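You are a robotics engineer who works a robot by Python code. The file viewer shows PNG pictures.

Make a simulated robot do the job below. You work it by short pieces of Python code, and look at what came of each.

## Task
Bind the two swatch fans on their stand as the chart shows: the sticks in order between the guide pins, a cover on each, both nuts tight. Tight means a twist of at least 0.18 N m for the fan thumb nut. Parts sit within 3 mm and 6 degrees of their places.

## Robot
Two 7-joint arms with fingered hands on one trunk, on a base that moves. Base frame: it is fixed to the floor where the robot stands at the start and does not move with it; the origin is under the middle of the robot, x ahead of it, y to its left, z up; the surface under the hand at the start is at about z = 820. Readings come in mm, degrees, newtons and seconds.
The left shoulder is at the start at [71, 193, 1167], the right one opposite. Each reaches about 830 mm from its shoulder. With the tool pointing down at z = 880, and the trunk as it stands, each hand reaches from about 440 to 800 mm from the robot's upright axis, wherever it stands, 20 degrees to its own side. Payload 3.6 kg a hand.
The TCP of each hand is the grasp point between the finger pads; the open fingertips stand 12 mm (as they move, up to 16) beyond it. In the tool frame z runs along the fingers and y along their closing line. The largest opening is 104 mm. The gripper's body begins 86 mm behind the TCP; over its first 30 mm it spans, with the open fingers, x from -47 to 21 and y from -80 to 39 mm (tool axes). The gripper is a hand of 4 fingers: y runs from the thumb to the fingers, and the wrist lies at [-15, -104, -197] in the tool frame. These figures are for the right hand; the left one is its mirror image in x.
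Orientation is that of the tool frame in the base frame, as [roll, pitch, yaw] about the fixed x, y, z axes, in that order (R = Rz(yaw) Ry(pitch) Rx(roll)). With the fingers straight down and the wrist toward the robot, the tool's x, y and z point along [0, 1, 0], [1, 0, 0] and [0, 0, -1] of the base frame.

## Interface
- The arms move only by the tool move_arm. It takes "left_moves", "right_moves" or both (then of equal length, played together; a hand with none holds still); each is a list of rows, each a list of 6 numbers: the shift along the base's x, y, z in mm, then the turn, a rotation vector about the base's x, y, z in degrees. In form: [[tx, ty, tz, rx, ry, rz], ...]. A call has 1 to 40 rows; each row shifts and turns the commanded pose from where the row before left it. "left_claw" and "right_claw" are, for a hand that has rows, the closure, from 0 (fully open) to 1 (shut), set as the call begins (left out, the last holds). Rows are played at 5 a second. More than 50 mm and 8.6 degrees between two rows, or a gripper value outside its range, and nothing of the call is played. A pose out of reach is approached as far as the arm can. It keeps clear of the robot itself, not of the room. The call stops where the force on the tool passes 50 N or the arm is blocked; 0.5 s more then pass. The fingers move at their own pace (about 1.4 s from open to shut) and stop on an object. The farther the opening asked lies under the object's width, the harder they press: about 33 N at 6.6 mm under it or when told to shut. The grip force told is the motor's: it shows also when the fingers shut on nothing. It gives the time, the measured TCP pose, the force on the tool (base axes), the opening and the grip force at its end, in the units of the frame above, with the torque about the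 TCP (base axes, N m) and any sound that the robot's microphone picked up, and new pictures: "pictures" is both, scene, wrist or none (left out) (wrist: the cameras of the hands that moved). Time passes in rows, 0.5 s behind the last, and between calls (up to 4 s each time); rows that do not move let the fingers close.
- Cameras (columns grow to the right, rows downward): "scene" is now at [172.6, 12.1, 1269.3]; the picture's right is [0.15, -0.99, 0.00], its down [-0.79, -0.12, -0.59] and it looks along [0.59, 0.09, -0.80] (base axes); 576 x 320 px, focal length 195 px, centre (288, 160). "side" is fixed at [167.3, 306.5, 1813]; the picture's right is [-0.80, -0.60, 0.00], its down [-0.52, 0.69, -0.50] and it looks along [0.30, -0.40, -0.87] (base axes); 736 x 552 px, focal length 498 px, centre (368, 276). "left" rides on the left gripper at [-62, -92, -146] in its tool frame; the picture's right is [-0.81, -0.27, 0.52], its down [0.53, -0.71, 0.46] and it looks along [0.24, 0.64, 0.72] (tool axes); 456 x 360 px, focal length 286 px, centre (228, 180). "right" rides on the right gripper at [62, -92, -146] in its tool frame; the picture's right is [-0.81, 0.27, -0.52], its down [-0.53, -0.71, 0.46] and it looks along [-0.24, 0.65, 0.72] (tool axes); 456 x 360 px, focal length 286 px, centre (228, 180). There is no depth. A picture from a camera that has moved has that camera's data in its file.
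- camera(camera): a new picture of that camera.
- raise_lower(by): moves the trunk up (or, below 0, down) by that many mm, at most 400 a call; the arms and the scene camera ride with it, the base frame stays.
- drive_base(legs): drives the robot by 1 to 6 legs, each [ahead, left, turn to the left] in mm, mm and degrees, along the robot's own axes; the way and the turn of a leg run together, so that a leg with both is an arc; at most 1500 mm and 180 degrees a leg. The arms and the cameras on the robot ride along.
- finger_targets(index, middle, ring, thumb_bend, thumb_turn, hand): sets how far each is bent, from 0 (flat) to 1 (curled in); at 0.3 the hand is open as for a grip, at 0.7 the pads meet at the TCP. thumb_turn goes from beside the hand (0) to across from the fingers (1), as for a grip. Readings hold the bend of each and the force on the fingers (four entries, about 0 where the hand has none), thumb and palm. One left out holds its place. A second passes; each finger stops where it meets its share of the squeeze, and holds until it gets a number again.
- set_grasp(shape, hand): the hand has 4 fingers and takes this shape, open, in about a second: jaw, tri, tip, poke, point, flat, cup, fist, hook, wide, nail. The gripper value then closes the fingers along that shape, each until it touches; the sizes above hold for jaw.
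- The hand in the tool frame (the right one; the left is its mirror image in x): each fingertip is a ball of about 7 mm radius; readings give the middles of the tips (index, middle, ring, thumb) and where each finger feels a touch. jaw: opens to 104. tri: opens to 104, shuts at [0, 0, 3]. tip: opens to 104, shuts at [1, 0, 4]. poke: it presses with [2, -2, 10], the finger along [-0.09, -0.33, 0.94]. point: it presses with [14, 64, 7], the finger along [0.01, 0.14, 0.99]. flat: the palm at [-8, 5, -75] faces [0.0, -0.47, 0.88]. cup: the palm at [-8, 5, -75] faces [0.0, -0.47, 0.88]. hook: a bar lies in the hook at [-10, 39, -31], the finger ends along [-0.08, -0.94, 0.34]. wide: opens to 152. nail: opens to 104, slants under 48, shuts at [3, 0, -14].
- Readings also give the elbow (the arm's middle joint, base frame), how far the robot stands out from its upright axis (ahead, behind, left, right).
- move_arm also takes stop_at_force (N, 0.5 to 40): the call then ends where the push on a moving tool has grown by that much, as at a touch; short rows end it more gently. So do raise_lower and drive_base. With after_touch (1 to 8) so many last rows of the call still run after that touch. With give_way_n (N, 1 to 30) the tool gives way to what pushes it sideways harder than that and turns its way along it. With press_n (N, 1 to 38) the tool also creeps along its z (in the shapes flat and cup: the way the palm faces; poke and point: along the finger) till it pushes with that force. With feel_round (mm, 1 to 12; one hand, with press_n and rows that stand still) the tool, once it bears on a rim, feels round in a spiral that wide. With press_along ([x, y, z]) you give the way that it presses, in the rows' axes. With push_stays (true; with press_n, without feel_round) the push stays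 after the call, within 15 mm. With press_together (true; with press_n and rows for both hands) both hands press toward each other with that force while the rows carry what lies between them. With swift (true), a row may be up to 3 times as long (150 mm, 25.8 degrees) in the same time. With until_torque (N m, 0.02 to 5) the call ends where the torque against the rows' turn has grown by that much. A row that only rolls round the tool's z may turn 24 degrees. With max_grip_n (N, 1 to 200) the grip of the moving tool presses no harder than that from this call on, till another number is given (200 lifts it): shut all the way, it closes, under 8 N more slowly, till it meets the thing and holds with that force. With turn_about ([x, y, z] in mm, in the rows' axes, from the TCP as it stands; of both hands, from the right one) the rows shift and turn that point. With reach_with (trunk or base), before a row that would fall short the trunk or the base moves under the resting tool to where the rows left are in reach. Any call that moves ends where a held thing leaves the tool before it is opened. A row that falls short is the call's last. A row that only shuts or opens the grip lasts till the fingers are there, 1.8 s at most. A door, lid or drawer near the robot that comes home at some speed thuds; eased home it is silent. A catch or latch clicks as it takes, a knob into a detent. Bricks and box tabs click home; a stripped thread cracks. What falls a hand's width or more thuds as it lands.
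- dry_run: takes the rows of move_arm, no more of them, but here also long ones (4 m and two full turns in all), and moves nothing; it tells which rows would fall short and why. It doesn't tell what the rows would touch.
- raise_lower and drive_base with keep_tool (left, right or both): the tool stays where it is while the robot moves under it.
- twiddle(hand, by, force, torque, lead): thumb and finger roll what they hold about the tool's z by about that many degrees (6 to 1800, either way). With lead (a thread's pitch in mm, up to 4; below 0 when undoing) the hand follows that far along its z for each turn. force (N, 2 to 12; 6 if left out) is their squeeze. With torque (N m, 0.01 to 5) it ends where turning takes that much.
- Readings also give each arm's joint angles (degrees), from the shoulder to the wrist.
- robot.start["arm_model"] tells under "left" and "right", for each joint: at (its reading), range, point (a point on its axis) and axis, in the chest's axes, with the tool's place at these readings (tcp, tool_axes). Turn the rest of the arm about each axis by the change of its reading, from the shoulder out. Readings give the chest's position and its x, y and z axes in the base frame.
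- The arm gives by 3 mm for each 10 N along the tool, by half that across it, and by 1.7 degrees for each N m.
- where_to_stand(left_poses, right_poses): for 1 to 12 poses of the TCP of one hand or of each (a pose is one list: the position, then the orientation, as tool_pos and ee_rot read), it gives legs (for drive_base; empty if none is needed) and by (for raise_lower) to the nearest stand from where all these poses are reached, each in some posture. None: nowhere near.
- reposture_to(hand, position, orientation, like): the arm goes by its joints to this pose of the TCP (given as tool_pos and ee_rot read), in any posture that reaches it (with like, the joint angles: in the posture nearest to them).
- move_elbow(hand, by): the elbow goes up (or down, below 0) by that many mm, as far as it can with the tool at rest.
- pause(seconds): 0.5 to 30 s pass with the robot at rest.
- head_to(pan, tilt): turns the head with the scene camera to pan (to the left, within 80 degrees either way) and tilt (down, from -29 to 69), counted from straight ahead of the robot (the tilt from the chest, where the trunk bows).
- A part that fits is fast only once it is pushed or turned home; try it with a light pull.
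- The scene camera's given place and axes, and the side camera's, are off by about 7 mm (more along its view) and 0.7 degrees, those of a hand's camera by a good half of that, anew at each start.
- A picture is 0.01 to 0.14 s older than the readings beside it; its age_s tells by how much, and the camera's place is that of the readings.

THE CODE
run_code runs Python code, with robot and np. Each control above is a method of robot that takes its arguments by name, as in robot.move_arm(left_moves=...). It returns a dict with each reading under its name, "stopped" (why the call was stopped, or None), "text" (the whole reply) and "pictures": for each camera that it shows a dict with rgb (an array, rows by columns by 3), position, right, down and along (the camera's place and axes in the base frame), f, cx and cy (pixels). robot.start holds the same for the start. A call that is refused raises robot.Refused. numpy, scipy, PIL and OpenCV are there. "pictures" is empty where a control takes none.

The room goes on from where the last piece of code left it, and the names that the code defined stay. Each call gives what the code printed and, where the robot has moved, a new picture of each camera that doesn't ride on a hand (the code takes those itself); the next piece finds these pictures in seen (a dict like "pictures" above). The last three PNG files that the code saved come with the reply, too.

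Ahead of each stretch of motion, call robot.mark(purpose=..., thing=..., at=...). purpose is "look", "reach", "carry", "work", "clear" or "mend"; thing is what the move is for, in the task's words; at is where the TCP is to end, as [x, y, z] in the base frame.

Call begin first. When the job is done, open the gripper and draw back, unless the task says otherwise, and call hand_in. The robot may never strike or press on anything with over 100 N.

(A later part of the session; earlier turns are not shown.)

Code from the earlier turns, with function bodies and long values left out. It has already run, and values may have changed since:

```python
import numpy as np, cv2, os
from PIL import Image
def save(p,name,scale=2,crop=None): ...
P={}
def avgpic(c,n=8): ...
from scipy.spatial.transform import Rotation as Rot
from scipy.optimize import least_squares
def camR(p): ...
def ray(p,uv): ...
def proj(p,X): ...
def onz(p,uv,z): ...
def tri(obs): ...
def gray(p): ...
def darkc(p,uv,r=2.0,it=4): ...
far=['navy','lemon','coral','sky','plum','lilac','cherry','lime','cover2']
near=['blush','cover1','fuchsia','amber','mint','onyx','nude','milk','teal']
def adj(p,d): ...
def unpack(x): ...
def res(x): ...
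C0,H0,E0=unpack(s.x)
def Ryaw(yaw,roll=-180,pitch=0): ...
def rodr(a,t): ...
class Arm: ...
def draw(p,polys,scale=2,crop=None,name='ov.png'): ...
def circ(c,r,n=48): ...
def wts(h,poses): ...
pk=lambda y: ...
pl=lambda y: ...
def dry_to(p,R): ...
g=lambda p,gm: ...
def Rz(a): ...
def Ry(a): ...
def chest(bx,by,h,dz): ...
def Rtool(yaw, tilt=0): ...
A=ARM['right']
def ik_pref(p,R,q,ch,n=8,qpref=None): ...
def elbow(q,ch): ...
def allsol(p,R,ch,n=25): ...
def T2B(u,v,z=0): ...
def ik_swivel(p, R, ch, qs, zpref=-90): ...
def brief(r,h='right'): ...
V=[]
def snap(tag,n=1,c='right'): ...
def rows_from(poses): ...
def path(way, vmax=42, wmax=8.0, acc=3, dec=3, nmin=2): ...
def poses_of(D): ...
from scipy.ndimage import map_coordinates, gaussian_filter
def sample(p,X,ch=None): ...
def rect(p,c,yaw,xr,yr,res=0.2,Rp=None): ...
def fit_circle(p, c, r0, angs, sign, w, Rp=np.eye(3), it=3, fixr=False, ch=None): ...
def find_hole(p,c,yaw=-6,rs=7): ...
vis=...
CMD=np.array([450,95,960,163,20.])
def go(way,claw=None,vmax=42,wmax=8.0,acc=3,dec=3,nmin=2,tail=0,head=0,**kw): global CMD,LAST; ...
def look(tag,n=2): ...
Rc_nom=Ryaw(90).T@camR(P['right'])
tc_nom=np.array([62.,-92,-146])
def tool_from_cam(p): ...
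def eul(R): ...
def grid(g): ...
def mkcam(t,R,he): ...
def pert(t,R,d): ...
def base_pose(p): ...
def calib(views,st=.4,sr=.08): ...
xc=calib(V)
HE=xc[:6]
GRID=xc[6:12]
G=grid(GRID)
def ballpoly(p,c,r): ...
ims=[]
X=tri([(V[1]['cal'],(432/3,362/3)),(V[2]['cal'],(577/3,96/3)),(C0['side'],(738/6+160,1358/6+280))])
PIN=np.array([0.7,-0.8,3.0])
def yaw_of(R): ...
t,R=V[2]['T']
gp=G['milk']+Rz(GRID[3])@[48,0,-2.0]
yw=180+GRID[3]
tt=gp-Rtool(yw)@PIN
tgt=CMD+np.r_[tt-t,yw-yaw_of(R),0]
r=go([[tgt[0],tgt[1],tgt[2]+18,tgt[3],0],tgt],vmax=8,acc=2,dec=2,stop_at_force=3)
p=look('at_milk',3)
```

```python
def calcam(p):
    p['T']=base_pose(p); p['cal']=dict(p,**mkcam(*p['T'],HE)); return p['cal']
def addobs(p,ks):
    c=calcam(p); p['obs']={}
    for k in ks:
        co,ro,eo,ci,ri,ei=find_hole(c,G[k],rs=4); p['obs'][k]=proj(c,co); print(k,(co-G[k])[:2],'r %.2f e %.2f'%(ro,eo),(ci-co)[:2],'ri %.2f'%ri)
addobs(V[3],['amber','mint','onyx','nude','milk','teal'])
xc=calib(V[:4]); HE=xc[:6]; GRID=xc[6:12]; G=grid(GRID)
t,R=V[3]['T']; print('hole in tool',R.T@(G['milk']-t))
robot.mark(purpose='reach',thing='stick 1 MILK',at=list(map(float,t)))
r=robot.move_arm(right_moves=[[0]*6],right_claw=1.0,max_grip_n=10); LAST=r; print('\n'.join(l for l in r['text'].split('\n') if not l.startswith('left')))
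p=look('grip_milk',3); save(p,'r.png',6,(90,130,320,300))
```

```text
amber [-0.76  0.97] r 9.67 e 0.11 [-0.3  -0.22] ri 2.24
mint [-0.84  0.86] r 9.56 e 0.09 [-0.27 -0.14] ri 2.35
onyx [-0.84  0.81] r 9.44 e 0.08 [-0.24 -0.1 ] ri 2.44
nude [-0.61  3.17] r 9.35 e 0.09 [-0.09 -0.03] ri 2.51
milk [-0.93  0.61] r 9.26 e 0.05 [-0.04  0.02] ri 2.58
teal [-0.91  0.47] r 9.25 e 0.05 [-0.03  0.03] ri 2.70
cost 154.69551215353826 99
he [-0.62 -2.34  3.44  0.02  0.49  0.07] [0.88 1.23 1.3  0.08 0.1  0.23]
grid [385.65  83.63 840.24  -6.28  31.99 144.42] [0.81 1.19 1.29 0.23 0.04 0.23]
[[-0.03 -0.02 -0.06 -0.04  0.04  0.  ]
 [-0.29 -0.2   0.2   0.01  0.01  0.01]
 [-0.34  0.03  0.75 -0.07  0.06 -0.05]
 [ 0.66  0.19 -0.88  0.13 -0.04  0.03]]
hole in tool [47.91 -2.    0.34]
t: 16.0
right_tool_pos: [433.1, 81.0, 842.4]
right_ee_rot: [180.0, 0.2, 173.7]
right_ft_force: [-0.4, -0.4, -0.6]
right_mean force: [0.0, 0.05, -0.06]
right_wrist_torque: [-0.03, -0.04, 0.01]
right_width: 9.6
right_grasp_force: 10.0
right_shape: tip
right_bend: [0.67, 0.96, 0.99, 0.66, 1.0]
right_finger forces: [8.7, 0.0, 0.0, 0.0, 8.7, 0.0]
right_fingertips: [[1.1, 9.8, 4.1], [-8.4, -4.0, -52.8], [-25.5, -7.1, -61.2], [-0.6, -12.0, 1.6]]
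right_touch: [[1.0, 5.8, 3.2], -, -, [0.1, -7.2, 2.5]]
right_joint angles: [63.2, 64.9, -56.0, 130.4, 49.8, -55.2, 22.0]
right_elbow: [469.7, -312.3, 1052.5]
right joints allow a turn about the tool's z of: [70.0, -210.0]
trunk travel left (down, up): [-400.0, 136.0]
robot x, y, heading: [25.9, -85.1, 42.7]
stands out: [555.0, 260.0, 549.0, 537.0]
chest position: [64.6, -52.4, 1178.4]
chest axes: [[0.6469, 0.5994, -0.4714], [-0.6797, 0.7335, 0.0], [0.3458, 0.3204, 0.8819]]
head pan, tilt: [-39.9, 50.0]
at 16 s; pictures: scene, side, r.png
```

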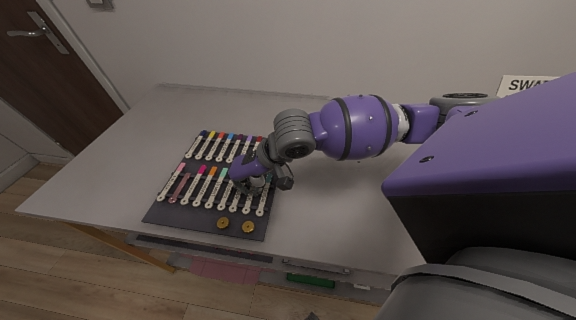

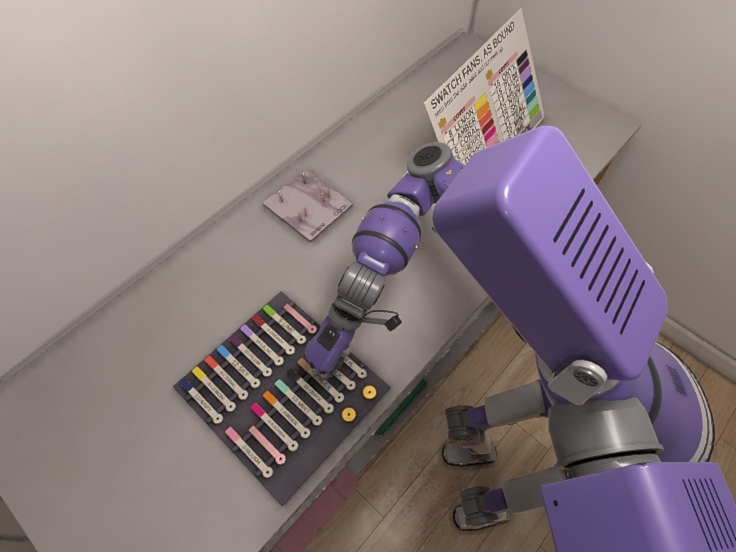

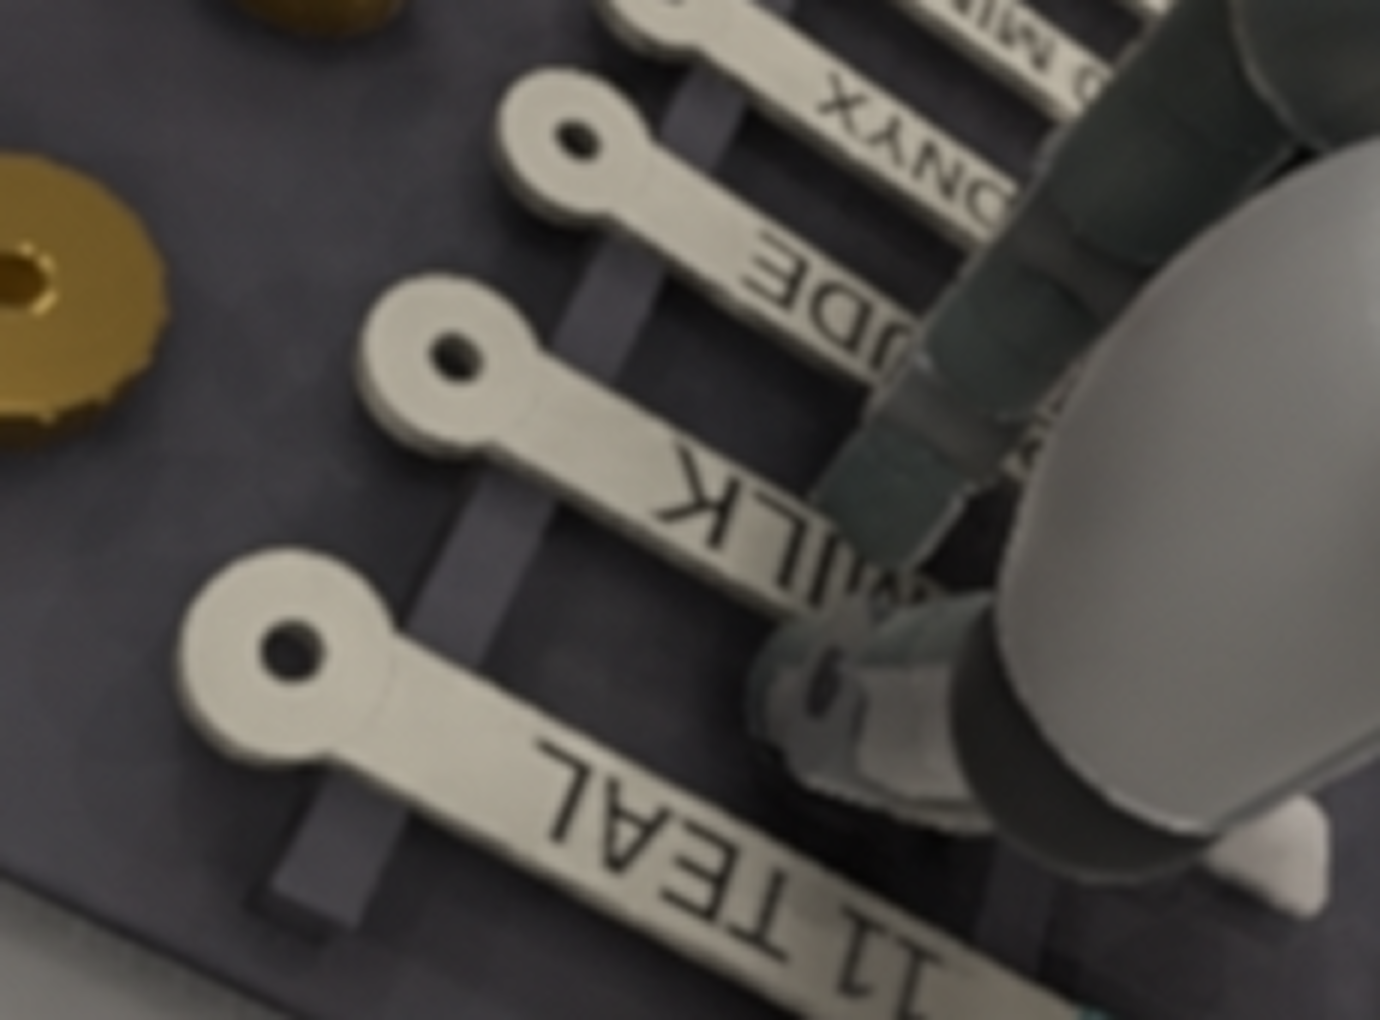

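```python
del V[3]['obs']['nude']
xc=calib(V[:4]); HE=xc[:6]; GRID=xc[6:12]; G=grid(GRID)
def shaft_edges(p,c,Rp,xs,hw=6.5,w=2.5,ch=None):
    out=[]
    for sg in (1,-1):
        t=np.arange(-w,w+.01,.05); X=c+np.array(xs)[:,None,None]*Rp[:,0]+(sg*(hw+t))[None,:,None]*Rp[:,1]
        S=sample(p,X,ch); Gd=-np.gradient(gaussian_filter(S,(0,3)),axis=1); mx=Gd.max(1,keepdims=True)
        Wg=np.clip(Gd-.5*mx,0,None); out.append(sg*(hw+(Wg*t).sum(1)/(Wg.sum(1)+1e-9)))
    return np.array(out)
def stick_on_plane(p,c0,yaw,xr=(12,34),rs=4):
    co,ro,eo,ci,ri,ei=find_hole(p,c0,yaw,rs)
    xs=np.arange(xr[0],xr[1],1.)
    for k in range(2):
        e=shaft_edges(p,co,Rz(yaw),xs); m=e.mean(0); yaw+=np.degrees(np.median(m/xs))
    return co,yaw,ro,np.median(e[0]-e[1]),ci
pg=V[4]; pg['T']=V[3]['T']; pg['cal']=dict(pg,**mkcam(*pg['T'],HE)); t,R=pg['T']
for k in ['teal','milk','nude']:
    co,yw,ro,wd,ci=stick_on_plane(pg['cal'],G[k],GRID[3]); print(k,co-G[k],yw,ro,wd,'tool',R.T@(co-t),'yaw rel',yw-yaw_of(R)+180)
co,yw,ro,wd,ci=stick_on_plane(V[3]['cal'],G['milk'],GRID[3]); print('before',R.T@(co-t),yw)
CH=(np.array(r['chest position']),np.array(r['chest axes']).T)
def segdist(a,b,c,d):
    s=np.linspace(0,1,25)[:,None]; return np.linalg.norm((a+(b-a)*s)[:,None]-(c+(d-c)*s)[None],axis=2).min()
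chA,chB=np.array([434,-430,820.]),np.array([583,-437,1084.])
def simpath(D,q,pr=True):
    q=np.array(q); out=[]
    for d in D:
        q,ok=A.ik(CH[1].T@(d[:3]-CH[0]),CH[1].T@Rtool(d[3],d[4]),q); pts=A.fk(q,True)[2]@CH[1].T+CH[0]
        cl=min(segdist(pts[3],pts[5],chA,chB),segdist(pts[3],pts[1],chA,chB)); out.append((q,cl,ok))
        if pr: print(d.round(),ok,q.round(),pts[3].round(),round(cl))
    return out
D=path([list(CMD),[CMD[0],CMD[1],860,CMD[3],0],[470,70,895,160,0],[620,-20,905,95,0],[735,-130,905,20,0],[766,-184,895,-6,0]])
_=simpath(D[::2],r['right_joint angles'])
```

```text
cost 12.70324012290105 97
he [ 0.   -1.77  2.65  0.23  0.53 -0.01] [0.88 1.23 1.3  0.08 0.1  0.23]
grid [384.81  83.95 839.87  -6.17  32.01 144.7 ] [0.81 1.19 1.29 0.23 0.04 0.23]
[[ 0.05  0.11 -0.1  -0.03 -0.01  0.03]
 [-0.24 -0.   -0.18  0.02  0.   -0.02]
 [-0.31  0.06  0.51 -0.    0.06 -0.03]
 [ 0.5  -0.17 -0.22 -0.01 -0.01  0.01]]
teal [ 0.21 -0.13  0.  ] -6.721356352752217 9.222615006782412 12.46869170229462 tool [ 48.36 -33.53   1.35] yaw rel -0.4304961508769054
milk [0.22 2.03 0.  ] -5.648067176013922 9.108978108479604 12.214017848981625 tool [48.66  0.62  1.39] yaw rel 0.6427930258614083
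nude [0.55 2.69 0.  ] -7.803542020268217 9.362698551679385 12.614850433040056 tool [48.47 33.33  1.43] yaw rel -1.512681818392906
before [48.7  -1.39  1.39] -6.775887392302295
[433.  80. 842. 174.   0.] True [ 63.  65. -56. 130.  50. -55.  22.] [ 468. -313. 1053.] 149
[442.  78. 878. 170.   0.] True [ 67.  67. -53. 133.  54. -60.  25.] [ 473. -315. 1067.] 149
[482.  65. 897. 155.   0.] True [ 67.  69. -50. 133.  50. -65.  39.] [ 473. -324. 1080.] 146
[521.  47. 901. 140.   0.] True [ 66.  71. -48. 132.  46. -69.  51.] [ 471. -332. 1086.] 143
[558.  24. 903. 124.   0.] True [ 66.  72. -46. 129.  43. -75.  62.] [ 470. -336. 1090.] 143
[592.   1. 905. 109.   0.] True [ 66.  72. -45. 126.  40. -82.  72.] [ 470. -335. 1091.] 143
[622. -22. 905.  94.   0.] True [ 67.  71. -44. 121.  39. -89.  81.] [ 473. -329. 1086.] 145
[649. -43. 905.  78.   0.] True [ 69.  68. -43. 115.  37. -97.  89.] [ 476. -317. 1079.] 149
[674. -64. 905.  63.   0.] True [  71.   65.  -43.  108.   36. -104.   96.] [ 481. -302. 1072.] 157
[697. -86. 905.  48.   0.] True [  73.   61.  -42.   99.   35. -111.  103.] [ 486. -286. 1066.] 168
[ 718. -109.  905.   32.    0.] True [  83.   62.  -53.   88.   40. -112.  113.] [ 497. -274. 1087.] 179
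[ 739. -135.  905.   17.    0.] True [  95.   61.  -67.   76.   48. -112.  122.] [ 506. -260. 1110.] 194
[ 757. -167.  899.    2.    0.] True [  97.   58.  -68.   60.   49. -112.  127.] [ 511. -241. 1112.] 211
[ 766. -184.  895.   -6.    0.] True [  99.   55.  -68.   50.   49. -112.  127.] [ 513. -226. 1112.] 224
at 16 s; pictures: none, as the robot has not moved
```

```python
way=[[CMD[0],CMD[1],858,CMD[3],0],[470,70,892,160,0],[620,-20,902,95,0],[735,-135,905,20,0]]
D=path([list(CMD)]+way); print(len(D),robot.dry_run(right_moves=rows_from(poses_of(D)))['text'])
robot.mark(purpose='carry',thing='stick 1 MILK',at=[766,-184,846])
r=go(way); brief(r); print(r.get('right_touch'))
p=look('way_warm',3); save(p,'r.png',3)
```

```text
23 every row is in reach
right fingertips at the last pose, as now bent (base frame): [[739.0, -144.0, 901.0], [725.0, -135.0, 958.0], [709.0, -137.0, 966.0], [731.0, -124.0, 903.0]]
t 20.9 stop None pos [734.1, -133.4, 906.1] rot [180.0, -0.2, 19.9] F [0.6, -0.3, -0.5] w 9.4 g 9.8
  q [84.0, 59.4, -50.4, 79.0, 39.1, -115.2, 116.9] elb [500.7, -262.7, 1084.1] tips [[1.1, 9.8, 4.1], [-8.2, -1.7, -59.1], [-24.3, -4.2, -66.1], [-0.2, -11.6, 3.5]] ff [8.6, 0.1, 0.0, 0.0, 8.6, 0.0]
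[[0.8, 6.0, 2.6], None, None, [-0.3, -5.5, 3.1]]
at 21 s; pictures: scene, side, r.png
```

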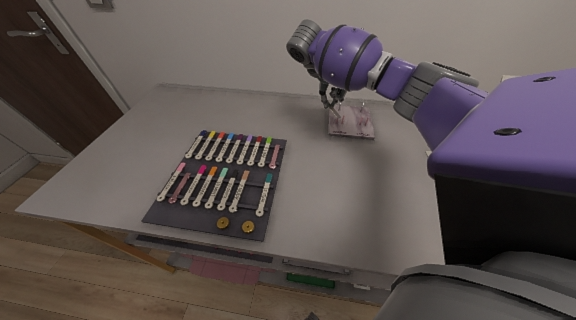

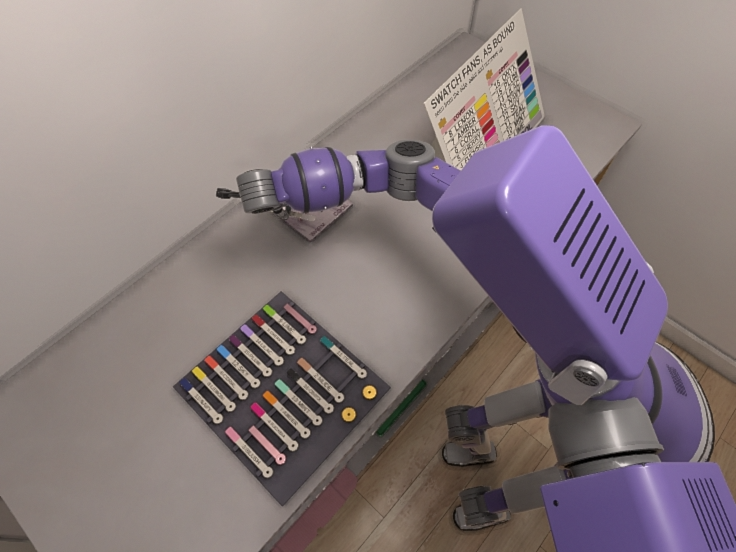

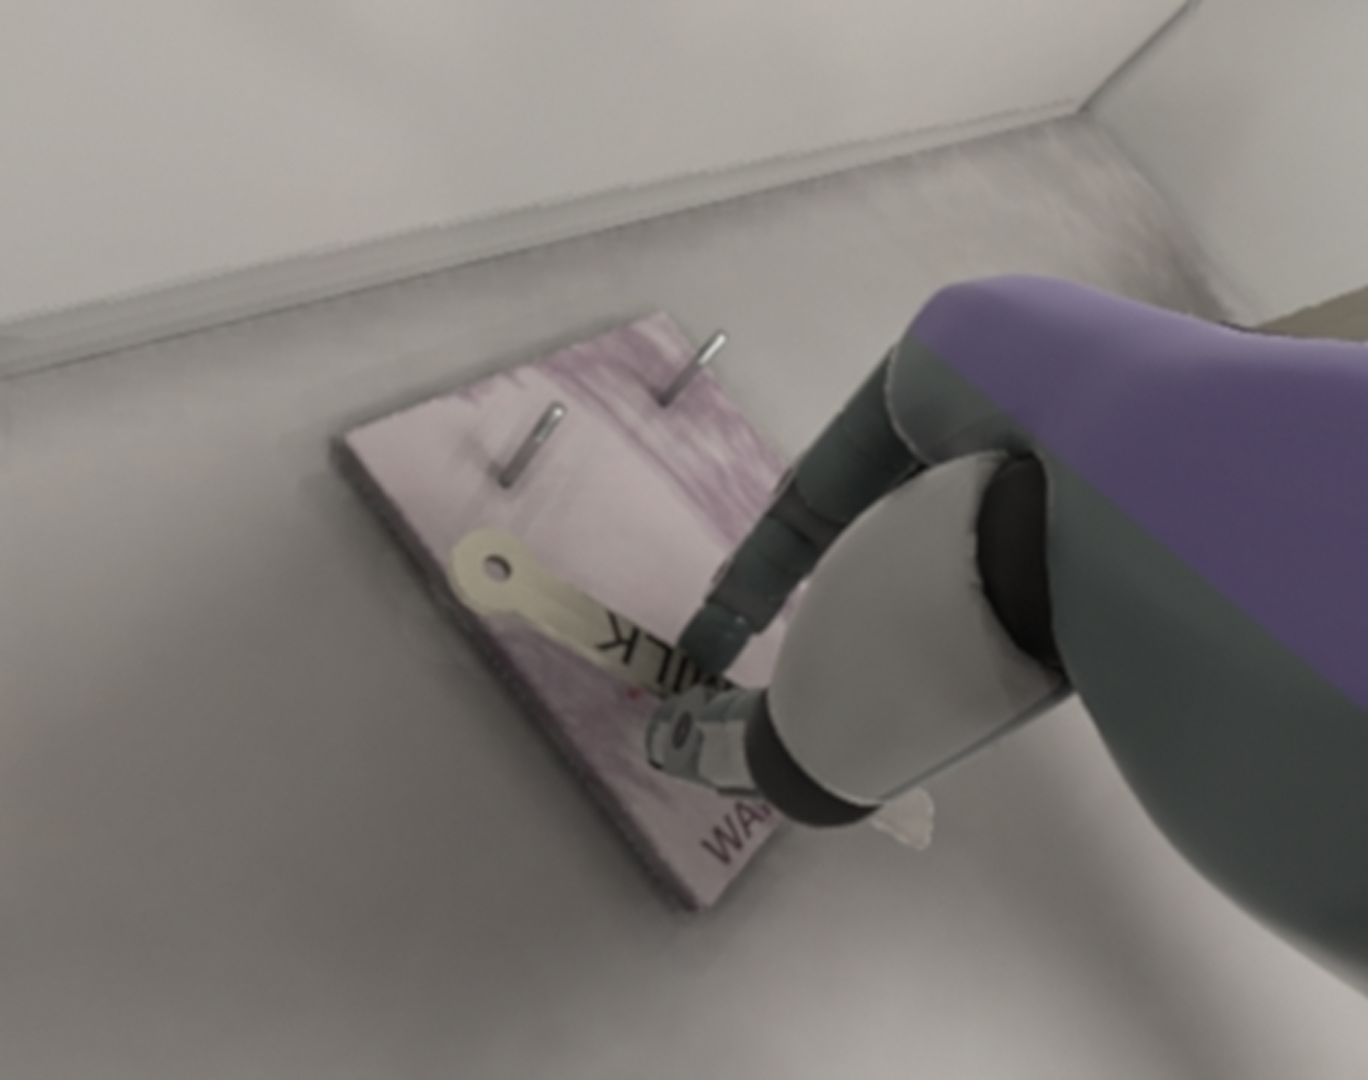

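```python
def calib(views,st=.4,sr=.08,hey=-3.9):
    B=[base_pose(p) for p in views]
    def res(x):
        he=x[:6]; G=grid(x[6:12]); r=list(he[:3]/2.5)+list(he[3:]/.3)+[(x[10]-32)/.05,(he[1]-hey)/.3,(he[2]-2.65)/.4]
        for i,p in enumerate(views):
            d=x[12+6*i:18+6*i]; c=mkcam(*pert(*B[i],d),he); r+=list(d[:3]/st)+list(d[3:]/sr)
            for k,uv in p['obs'].items(): r+=list((proj(c,G[k])-uv)/.15)
        return np.array(r)
    x0=np.r_[np.zeros(6),388,85,842,-6,32,145,np.zeros(6*len(views))]
    s=least_squares(res,x0); print('cost',s.cost,'he',s.x[:6],'grid',s.x[6:12]); print(s.x[12:].reshape(-1,6))
    for i,p in enumerate(views):
        p['T']=pert(*B[i],s.x[12+6*i:18+6*i]); p['cal']=dict(p,**mkcam(*p['T'],s.x[:6]))
    return s.x
xc=calib(V[:4]); HE=xc[:6]; GRID=xc[6:12]; G=grid(GRID)
pg['T']=V[3]['T']; pg['cal']=dict(pg,**mkcam(*pg['T'],HE)); t,R=pg['T']
co,yw,ro,wd,ci=stick_on_plane(pg['cal'],G['milk'],GRID[3]); print(R.T@(co-t),yw-yaw_of(R)+180)
c=calcam(V[5]); print(V[5]['T'][0])
for nm,uv in [('fl',(346,436)),('fr',(666,312)),('nl',(707,903)),('wb',(506,481)),('cb',(665,400))]:
    print(nm,onz(c,np.array(uv)/3,832.5))
print(tri([(c,(559/3,407/3)),(C0['side'],(353/12+250,436/12+155))]),tri([(c,(506/3,481/3)),(C0['side'],(386/12+250,560/12+155))]))
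save(V[5],'z.png',10,(135,95,255,215))
print(robot.dry_run(right_moves=[[32,-50,-20,0,0,-26],[0,0,-45,0,0,0]])['text'])
```

```text
cost 14.120441240652765 he [-0.16 -3.78  2.66  0.22  0.47 -0.24] grid [384.47  82.08 839.95  -5.94  32.01 144.73]
[[ 0.28  0.04 -0.05 -0.03 -0.04  0.03]
 [-0.28 -0.04 -0.24 -0.01  0.   -0.  ]
 [-0.42  0.12  0.49 -0.    0.09 -0.03]
 [ 0.42 -0.12 -0.21 -0.02 -0.01  0.02]]
[48.72 -1.31  1.32] 0.9134047123287132
[ 734.33 -133.89  905.37]
fl [ 846.89 -154.4   832.5 ]
fr [ 832.89 -303.79  832.5 ]
nl [ 680.5  -139.78  832.5 ]
wb [ 810.41 -186.12  832.5 ]
cb [ 803.23 -267.21  832.5 ]
[ 810.76 -186.09  875.62] [ 810.73 -185.98  835.62]
every row is in reach
right fingertips at the last pose, as now bent (base frame): [[767.0, -195.0, 836.0], [759.0, -182.0, 899.0], [742.0, -178.0, 906.0], [768.0, -173.0, 837.0]]
at 21 s; pictures: scene, side, z.png
```

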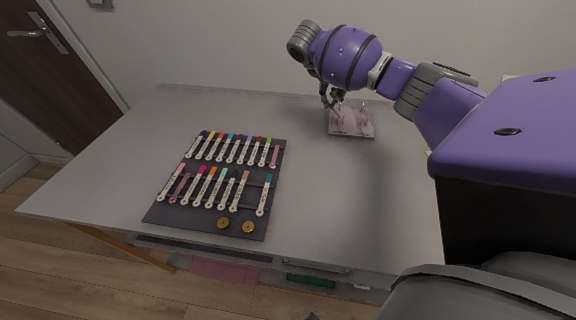

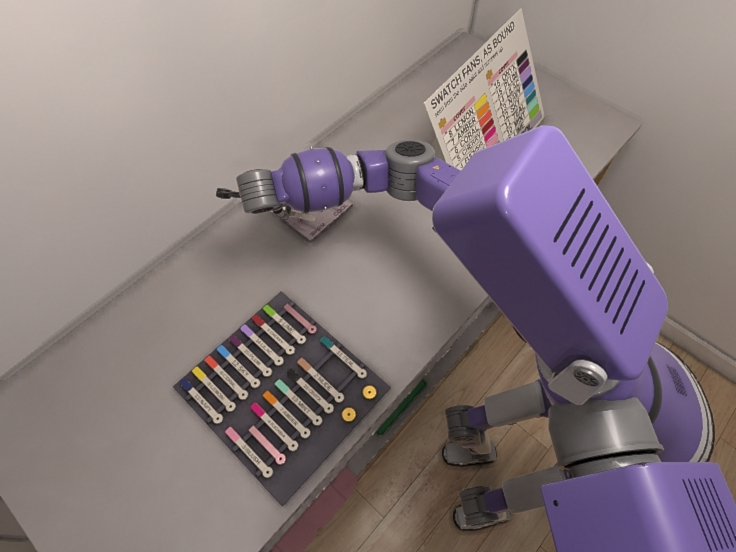

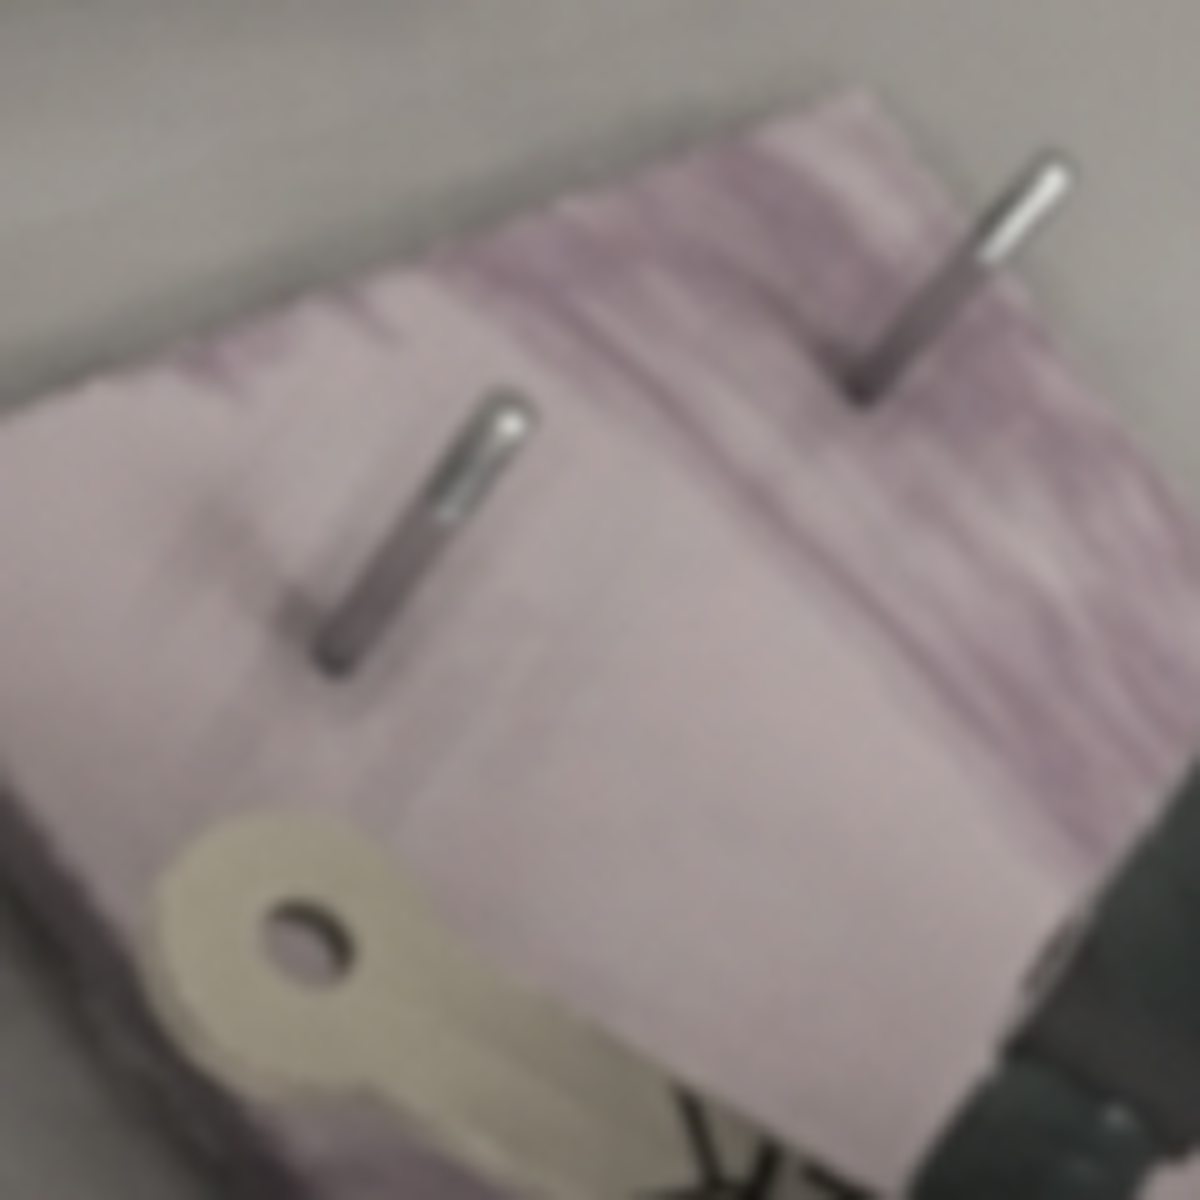

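```python
HT=R.T@(co-t)
tt=np.array([810.5,-186,898.7])-Rtool(-6.7)@HT; print(tt)
r=go([[*tt,-6.7,0]],vmax=25,wmax=7,acc=2,dec=2); brief(r)
p=look('hover_warm',3); save(p,'r.png',3); save(p,'z.png',10,(100,130,240,270))
```

```text
[ 761.96 -181.62  900.02]
t 22.3 stop None pos [760.5, -182.3, 900.0] rot [-179.7, 0.2, -6.6] F [-0.3, 0.5, -0.3] w 9.3 g 10.1
  q [95.2, 54.7, -59.3, 52.8, 44.2, -115.5, 126.9] elb [511.8, -227.5, 1099.7] tips [[1.1, 9.8, 4.1], [-8.2, -1.7, -59.1], [-24.3, -4.2, -66.1], [-0.2, -11.6, 3.5]] ff [8.7, 0.0, 0.1, 0.0, 8.7, 0.0]
at 22 s; pictures: scene, side, r.png, z.png
```

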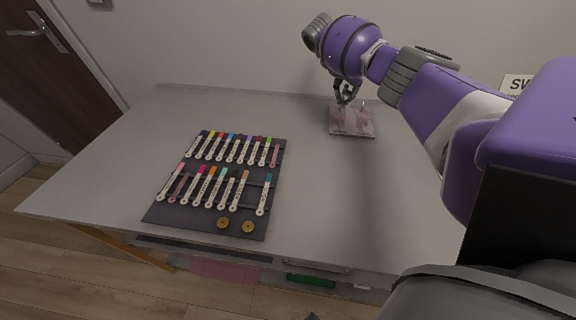

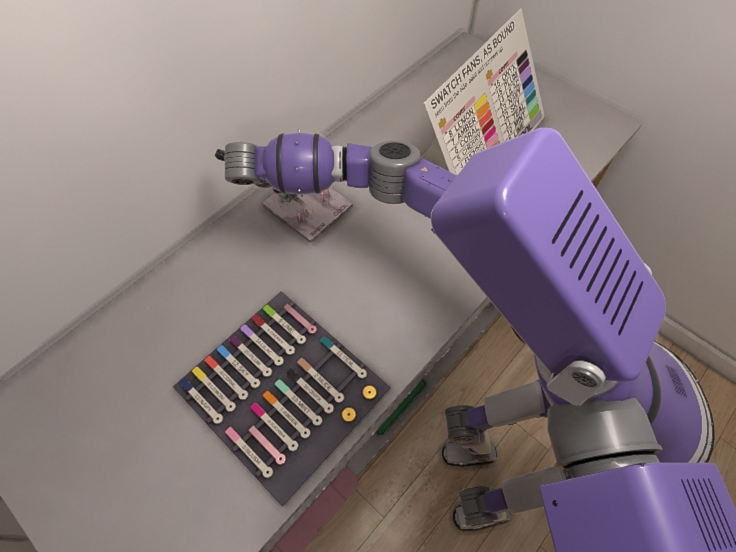

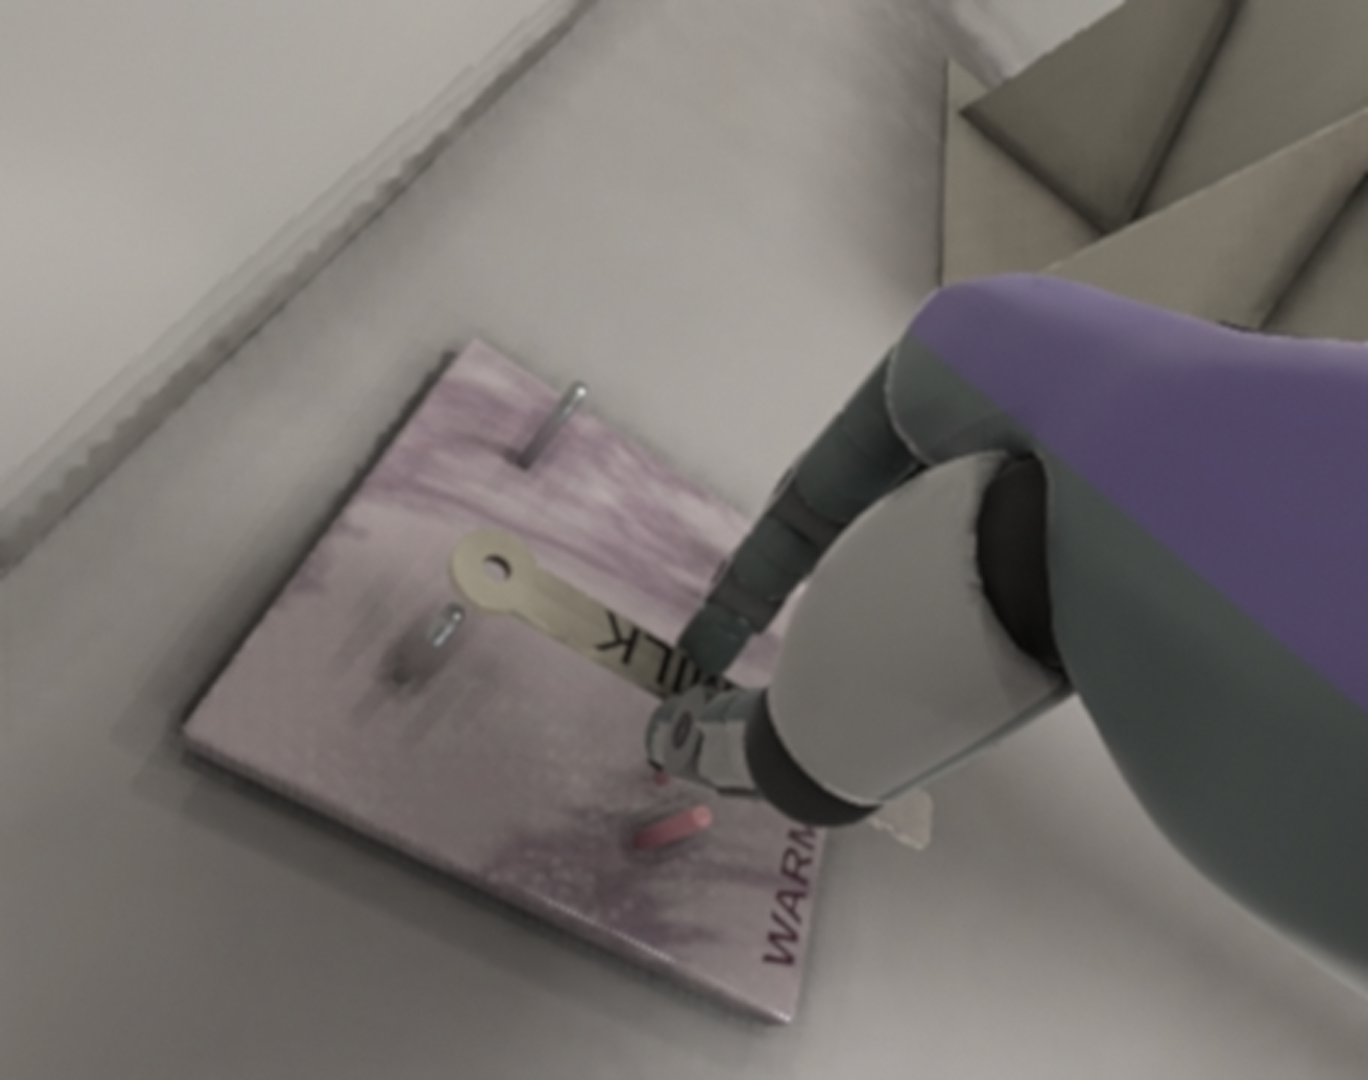

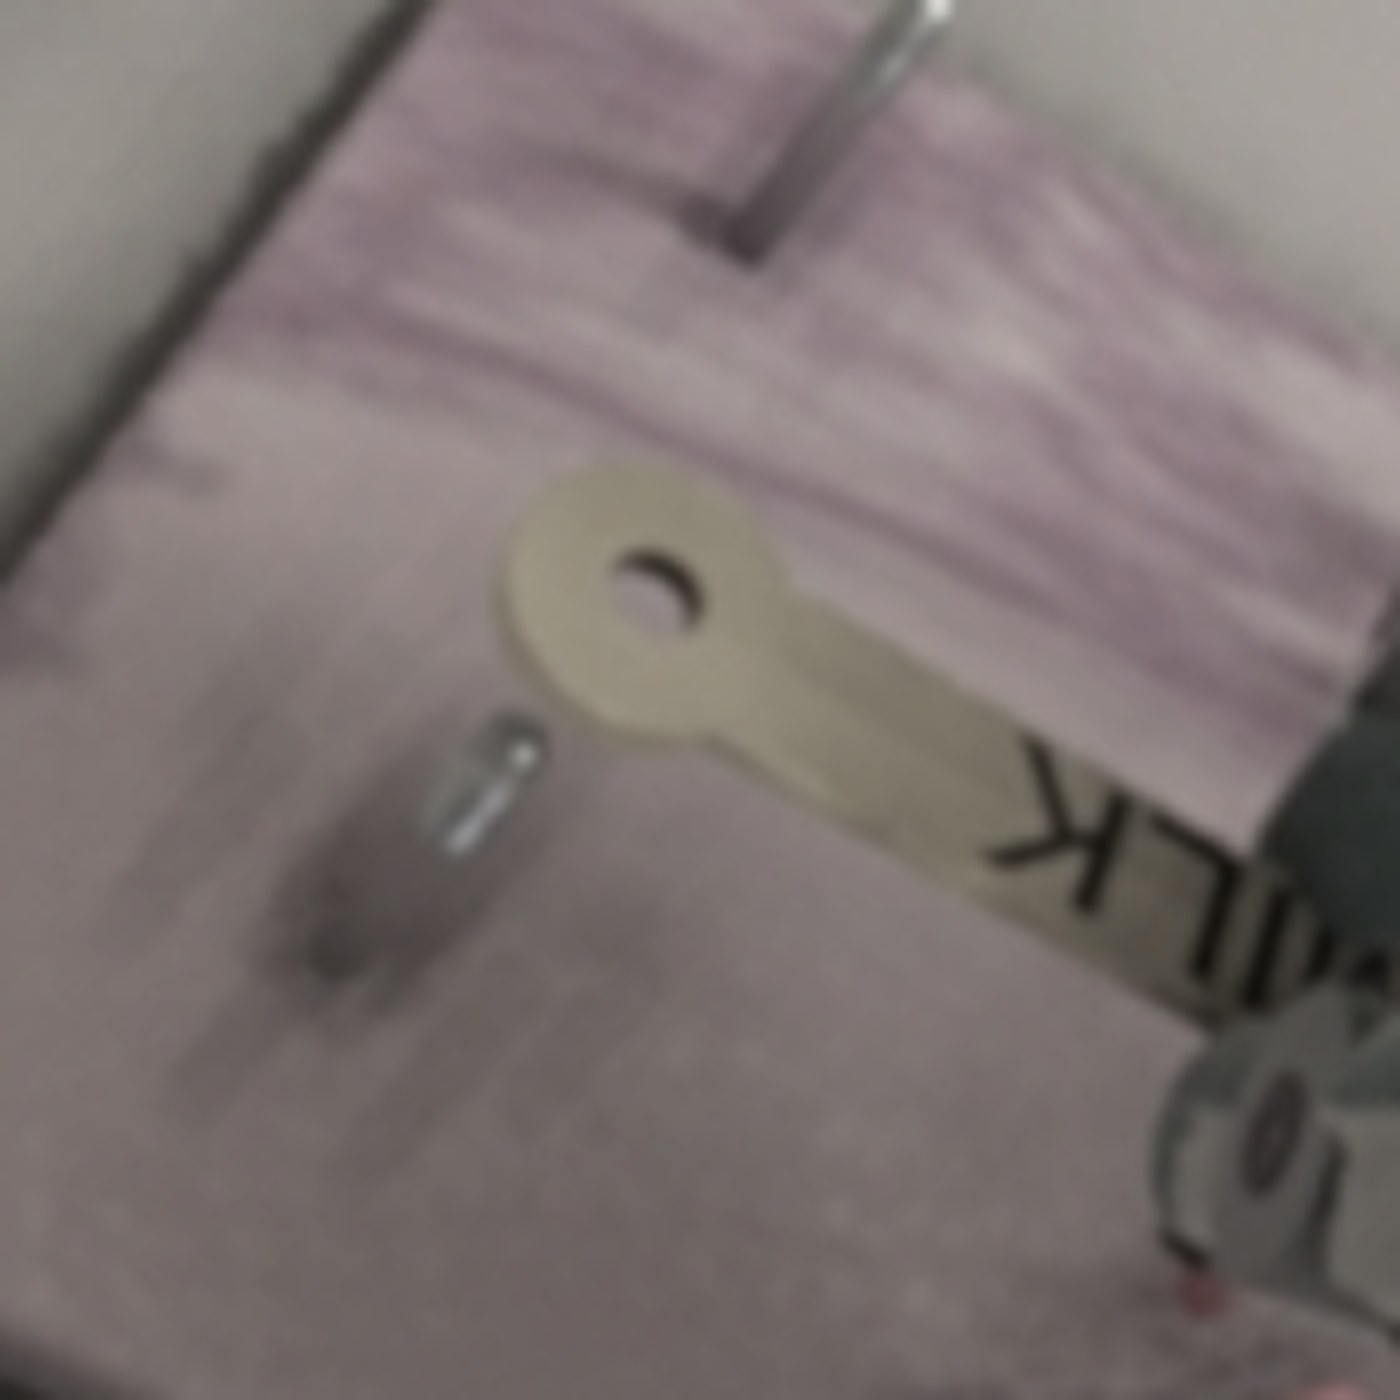

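```python
c5=calcam(V[5]); c6=calcam(V[6]); print(V[6]['T'][0],eul(V[6]['T'][1]))
F5={'wt':(185.8,136.8),'wb':(168.8,160.5),'ct':(240,112.7),'cb':(221.2,133.7),'fr':(221.7,103.8),'fl':(346/3,436/3),'nl':(707/3,903/3)}
F6={'wt':(151.5,204.2),'wb':(133.8,225.8),'ct':(193,130),'cb':(174.5,154.3),'fr':(476/3,338/3),'fl':(183/3,731/3),'nl':(790/3,1020/3)}
for k in F5:
    X=tri([(c5,F5[k]),(c6,F6[k])]); print(k,X,proj(c5,X)-F5[k],proj(c6,X)-F6[k])
def enh(p,crop,s=12):
    x0,y0,x1,y1=crop; f=p['f32'][y0:y1,x0:x1]; lo,hi=np.percentile(f,[.5,99.5]); f=np.clip((f-lo)/(hi-lo)*255,0,255).astype(np.uint8)
    return cv2.resize(f,None,fx=s,fy=s,interpolation=cv2.INTER_CUBIC)
Image.fromarray(np.vstack([np.hstack([enh(V[6],(120,190,170,240)),enh(V[6],(155,110,205,160)),enh(V[6],(200,245,250,295))]),np.hstack([enh(V[5],(155,120,205,170)),enh(V[5],(205,95,255,145)),enh(V[6],(270,250,320,300))])])).save('z.png')
CH=(np.array(r['chest position']),np.array(r['chest axes']).T)
q=np.array(r['right_joint angles']); pc,Rc=A.fk(q)
for k in range(14):
    pp,RR,pts,axs=A.fk(q,True); J=np.vstack([np.cross(axs,pp-pts).T/300,axs.T]); nv=np.linalg.svd(J)[2][-1]
    if elbow(q+nv,CH)[2]<elbow(q,CH)[2]: nv=-nv
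    q,ok=A.ik(pc,Rc,q+5*nv,marg=-1); print(q.round(),elbow(q,CH).round())
    if k==7: qe=q.copy()
```

```text
[ 760.77 -181.59  899.87] [-179.74    0.2    -6.56]
wt [ 810.18 -187.84  870.6 ] [ 0.43 -0.03] [-0.51  0.26]
wb [ 810.41 -186.33  832.  ] [-0.17  0.  ] [ 0.2 -0.1]
ct [ 802.52 -268.15  870.15] [ 0.39 -0.1 ] [-0.42  0.25]
cb [ 803.23 -266.68  832.15] [ 0.06 -0.01] [-0.06  0.03]
fr [ 833.19 -303.38  832.74] [ 0.05 -0.01] [-0.05  0.03]
fl [ 848.46 -156.4   828.93] [-0.25 -0.03] [ 0.34 -0.14]
nl [ 679.97 -140.58  830.77] [-0.16  0.02] [ 0.14 -0.09]
[  97.   55.  -63.   53.   47. -115.  128.] [ 514. -230. 1106.]
[  99.   56.  -67.   53.   49. -114.  129.] [ 515. -231. 1110.]
[ 100.   56.  -70.   53.   52. -113.  129.] [ 515. -232. 1115.]
[ 102.   56.  -74.   53.   54. -112.  130.] [ 516. -232. 1119.]
[ 104.   57.  -78.   53.   57. -111.  131.] [ 517. -232. 1124.]
[ 106.   57.  -82.   53.   59. -110.  132.] [ 517. -232. 1128.]
[ 108.   57.  -85.   53.   62. -109.  132.] [ 518. -232. 1133.]
[ 110.   57.  -89.   53.   64. -108.  133.] [ 518. -232. 1137.]
[ 112.   57.  -93.   53.   66. -107.  133.] [ 519. -231. 1142.]
[ 114.   57.  -97.   53.   69. -106.  134.] [ 519. -231. 1147.]
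[ 115.   57. -101.   53.   71. -105.  134.] [ 519. -230. 1151.]
[ 117.   56. -105.   53.   73. -104.  134.] [ 520. -229. 1156.]
[ 119.   56. -108.   53.   76. -103.  135.] [ 520. -227. 1160.]
[ 121.   56. -112.   53.   78. -102.  135.] [ 520. -226. 1165.]
at 22 s; pictures: z.png
```

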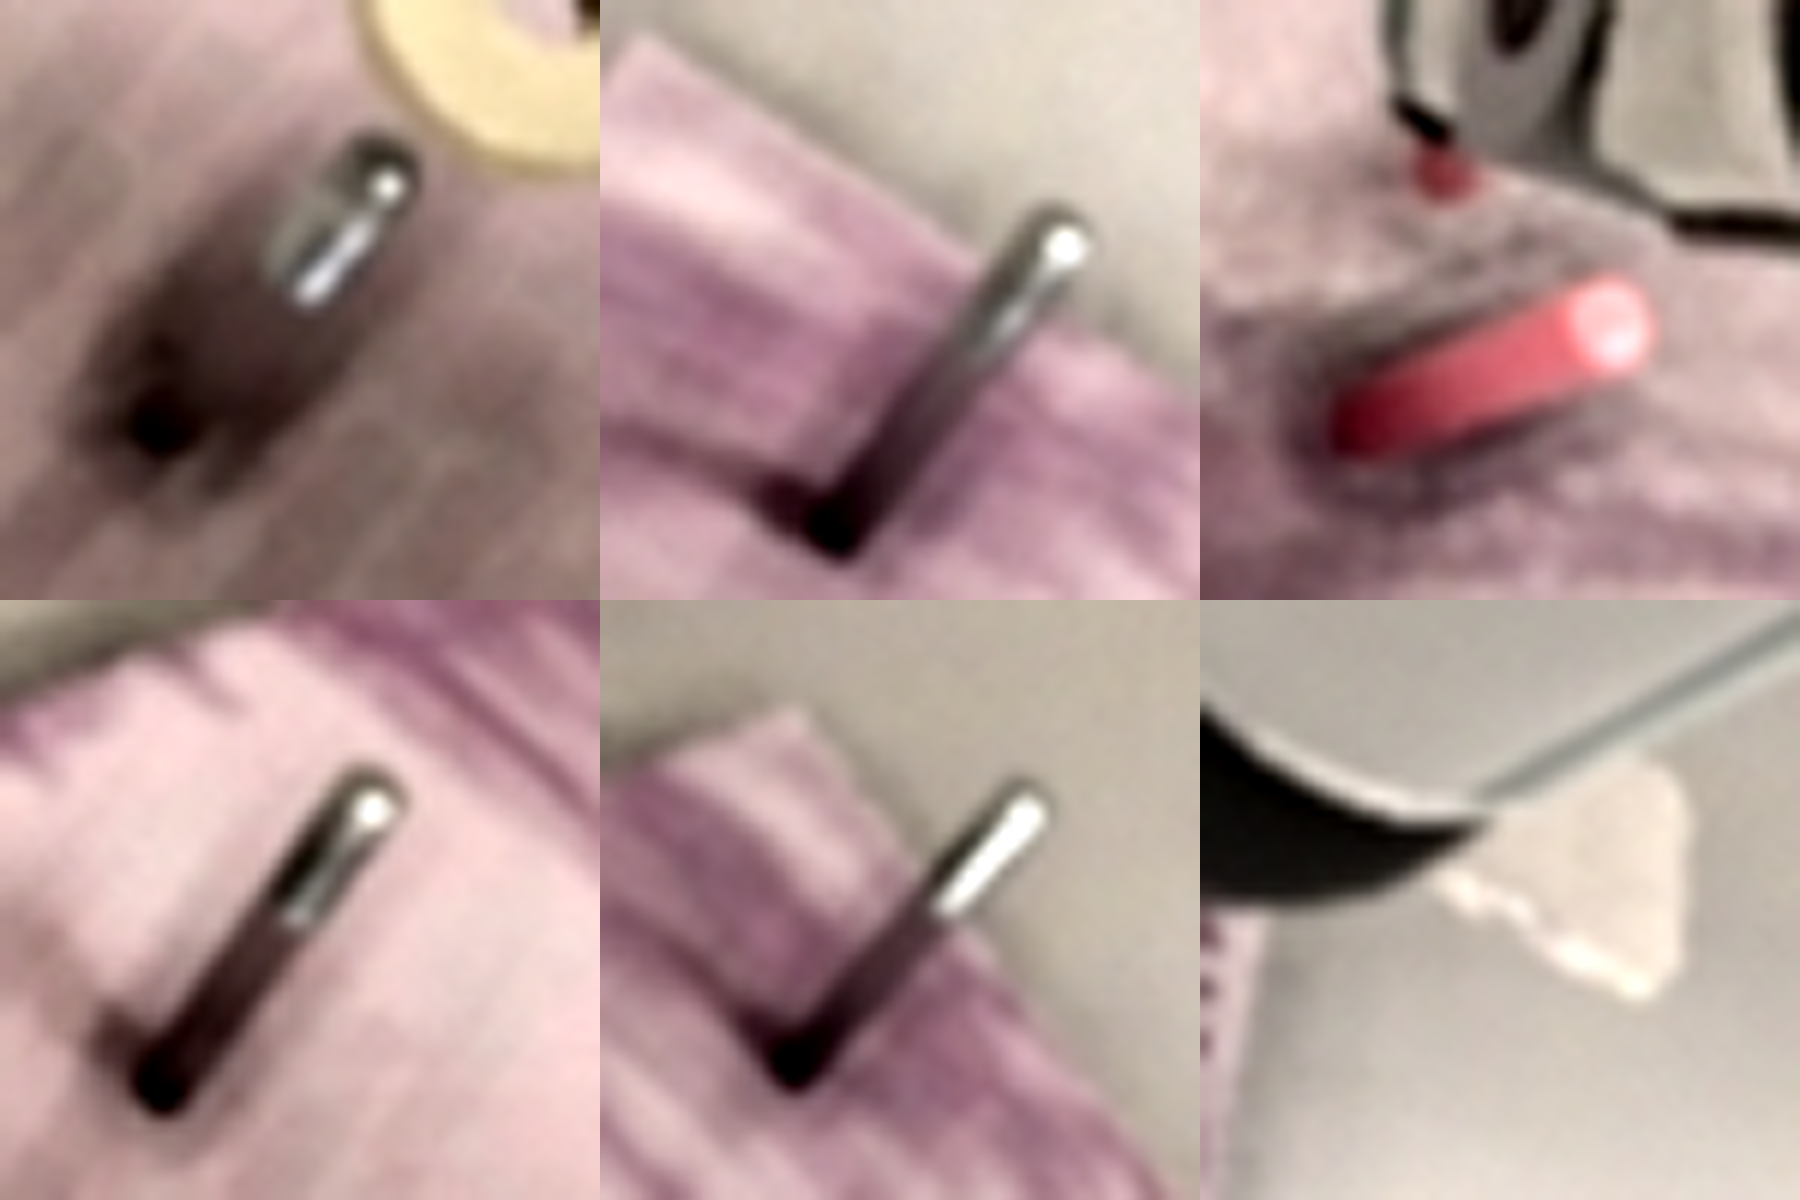

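```python
Dr=path([list(CMD),[735,-135,905,20,0],[620,-20,902,95,0],[470,70,892,160,0],[430,48,870,174,0],[430,48,842,174,0]])
o=simpath(Dr,qe,False); print([ (x[0].round().tolist(),round(x[1])) for x in o[::4]],o[-1][0].round())
robot.mark(purpose='carry',thing='stick 1 MILK',at=list(map(float,CMD[:3])))
r=robot.move_elbow(hand='right',by=35); LAST=r; brief(r)
p=look('hover_warm2',3); c7=calcam(p); print(p['T'][0],eul(p['T'][1]))
Image.fromarray(np.hstack([enh(p,(120,170,190,240)),enh(p,(145,105,215,175))])).save('z.png')
```

```text
[([110.0, 57.0, -89.0, 53.0, 64.0, -108.0, 133.0], 222), ([111.0, 63.0, -91.0, 76.0, 60.0, -105.0, 128.0], 196), ([112.0, 69.0, -93.0, 99.0, 53.0, -98.0, 116.0], 175), ([112.0, 74.0, -95.0, 116.0, 47.0, -86.0, 101.0], 164), ([111.0, 76.0, -96.0, 126.0, 44.0, -73.0, 83.0], 159), ([111.0, 73.0, -98.0, 131.0, 46.0, -59.0, 62.0], 164), ([110.0, 76.0, -102.0, 137.0, 54.0, -45.0, 34.0], 157)] [ 105.   75. -105.  135.   46.  -40.   35.]
t 23.6 stop None pos [761.5, -180.1, 901.1] rot [-179.9, 0.1, -6.6] F [0.5, 0.1, 0.4] w 9.3 g 10.0
  q [109.2, 56.9, -88.3, 52.7, 63.2, -108.4, 132.5] elb [515.0, -231.3, 1139.3] tips [[1.0, 10.4, 4.2], [-8.2, -1.7, -59.1], [-24.3, -4.2, -66.1], [1.9, -10.5, 2.4]] ff [8.5, 0.0, 0.1, 0.0, 8.3, 0.0]
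[ 761.12 -181.05  900.8 ] [-179.94    0.05   -6.53]
at 24 s; pictures: scene, side, z.png
```

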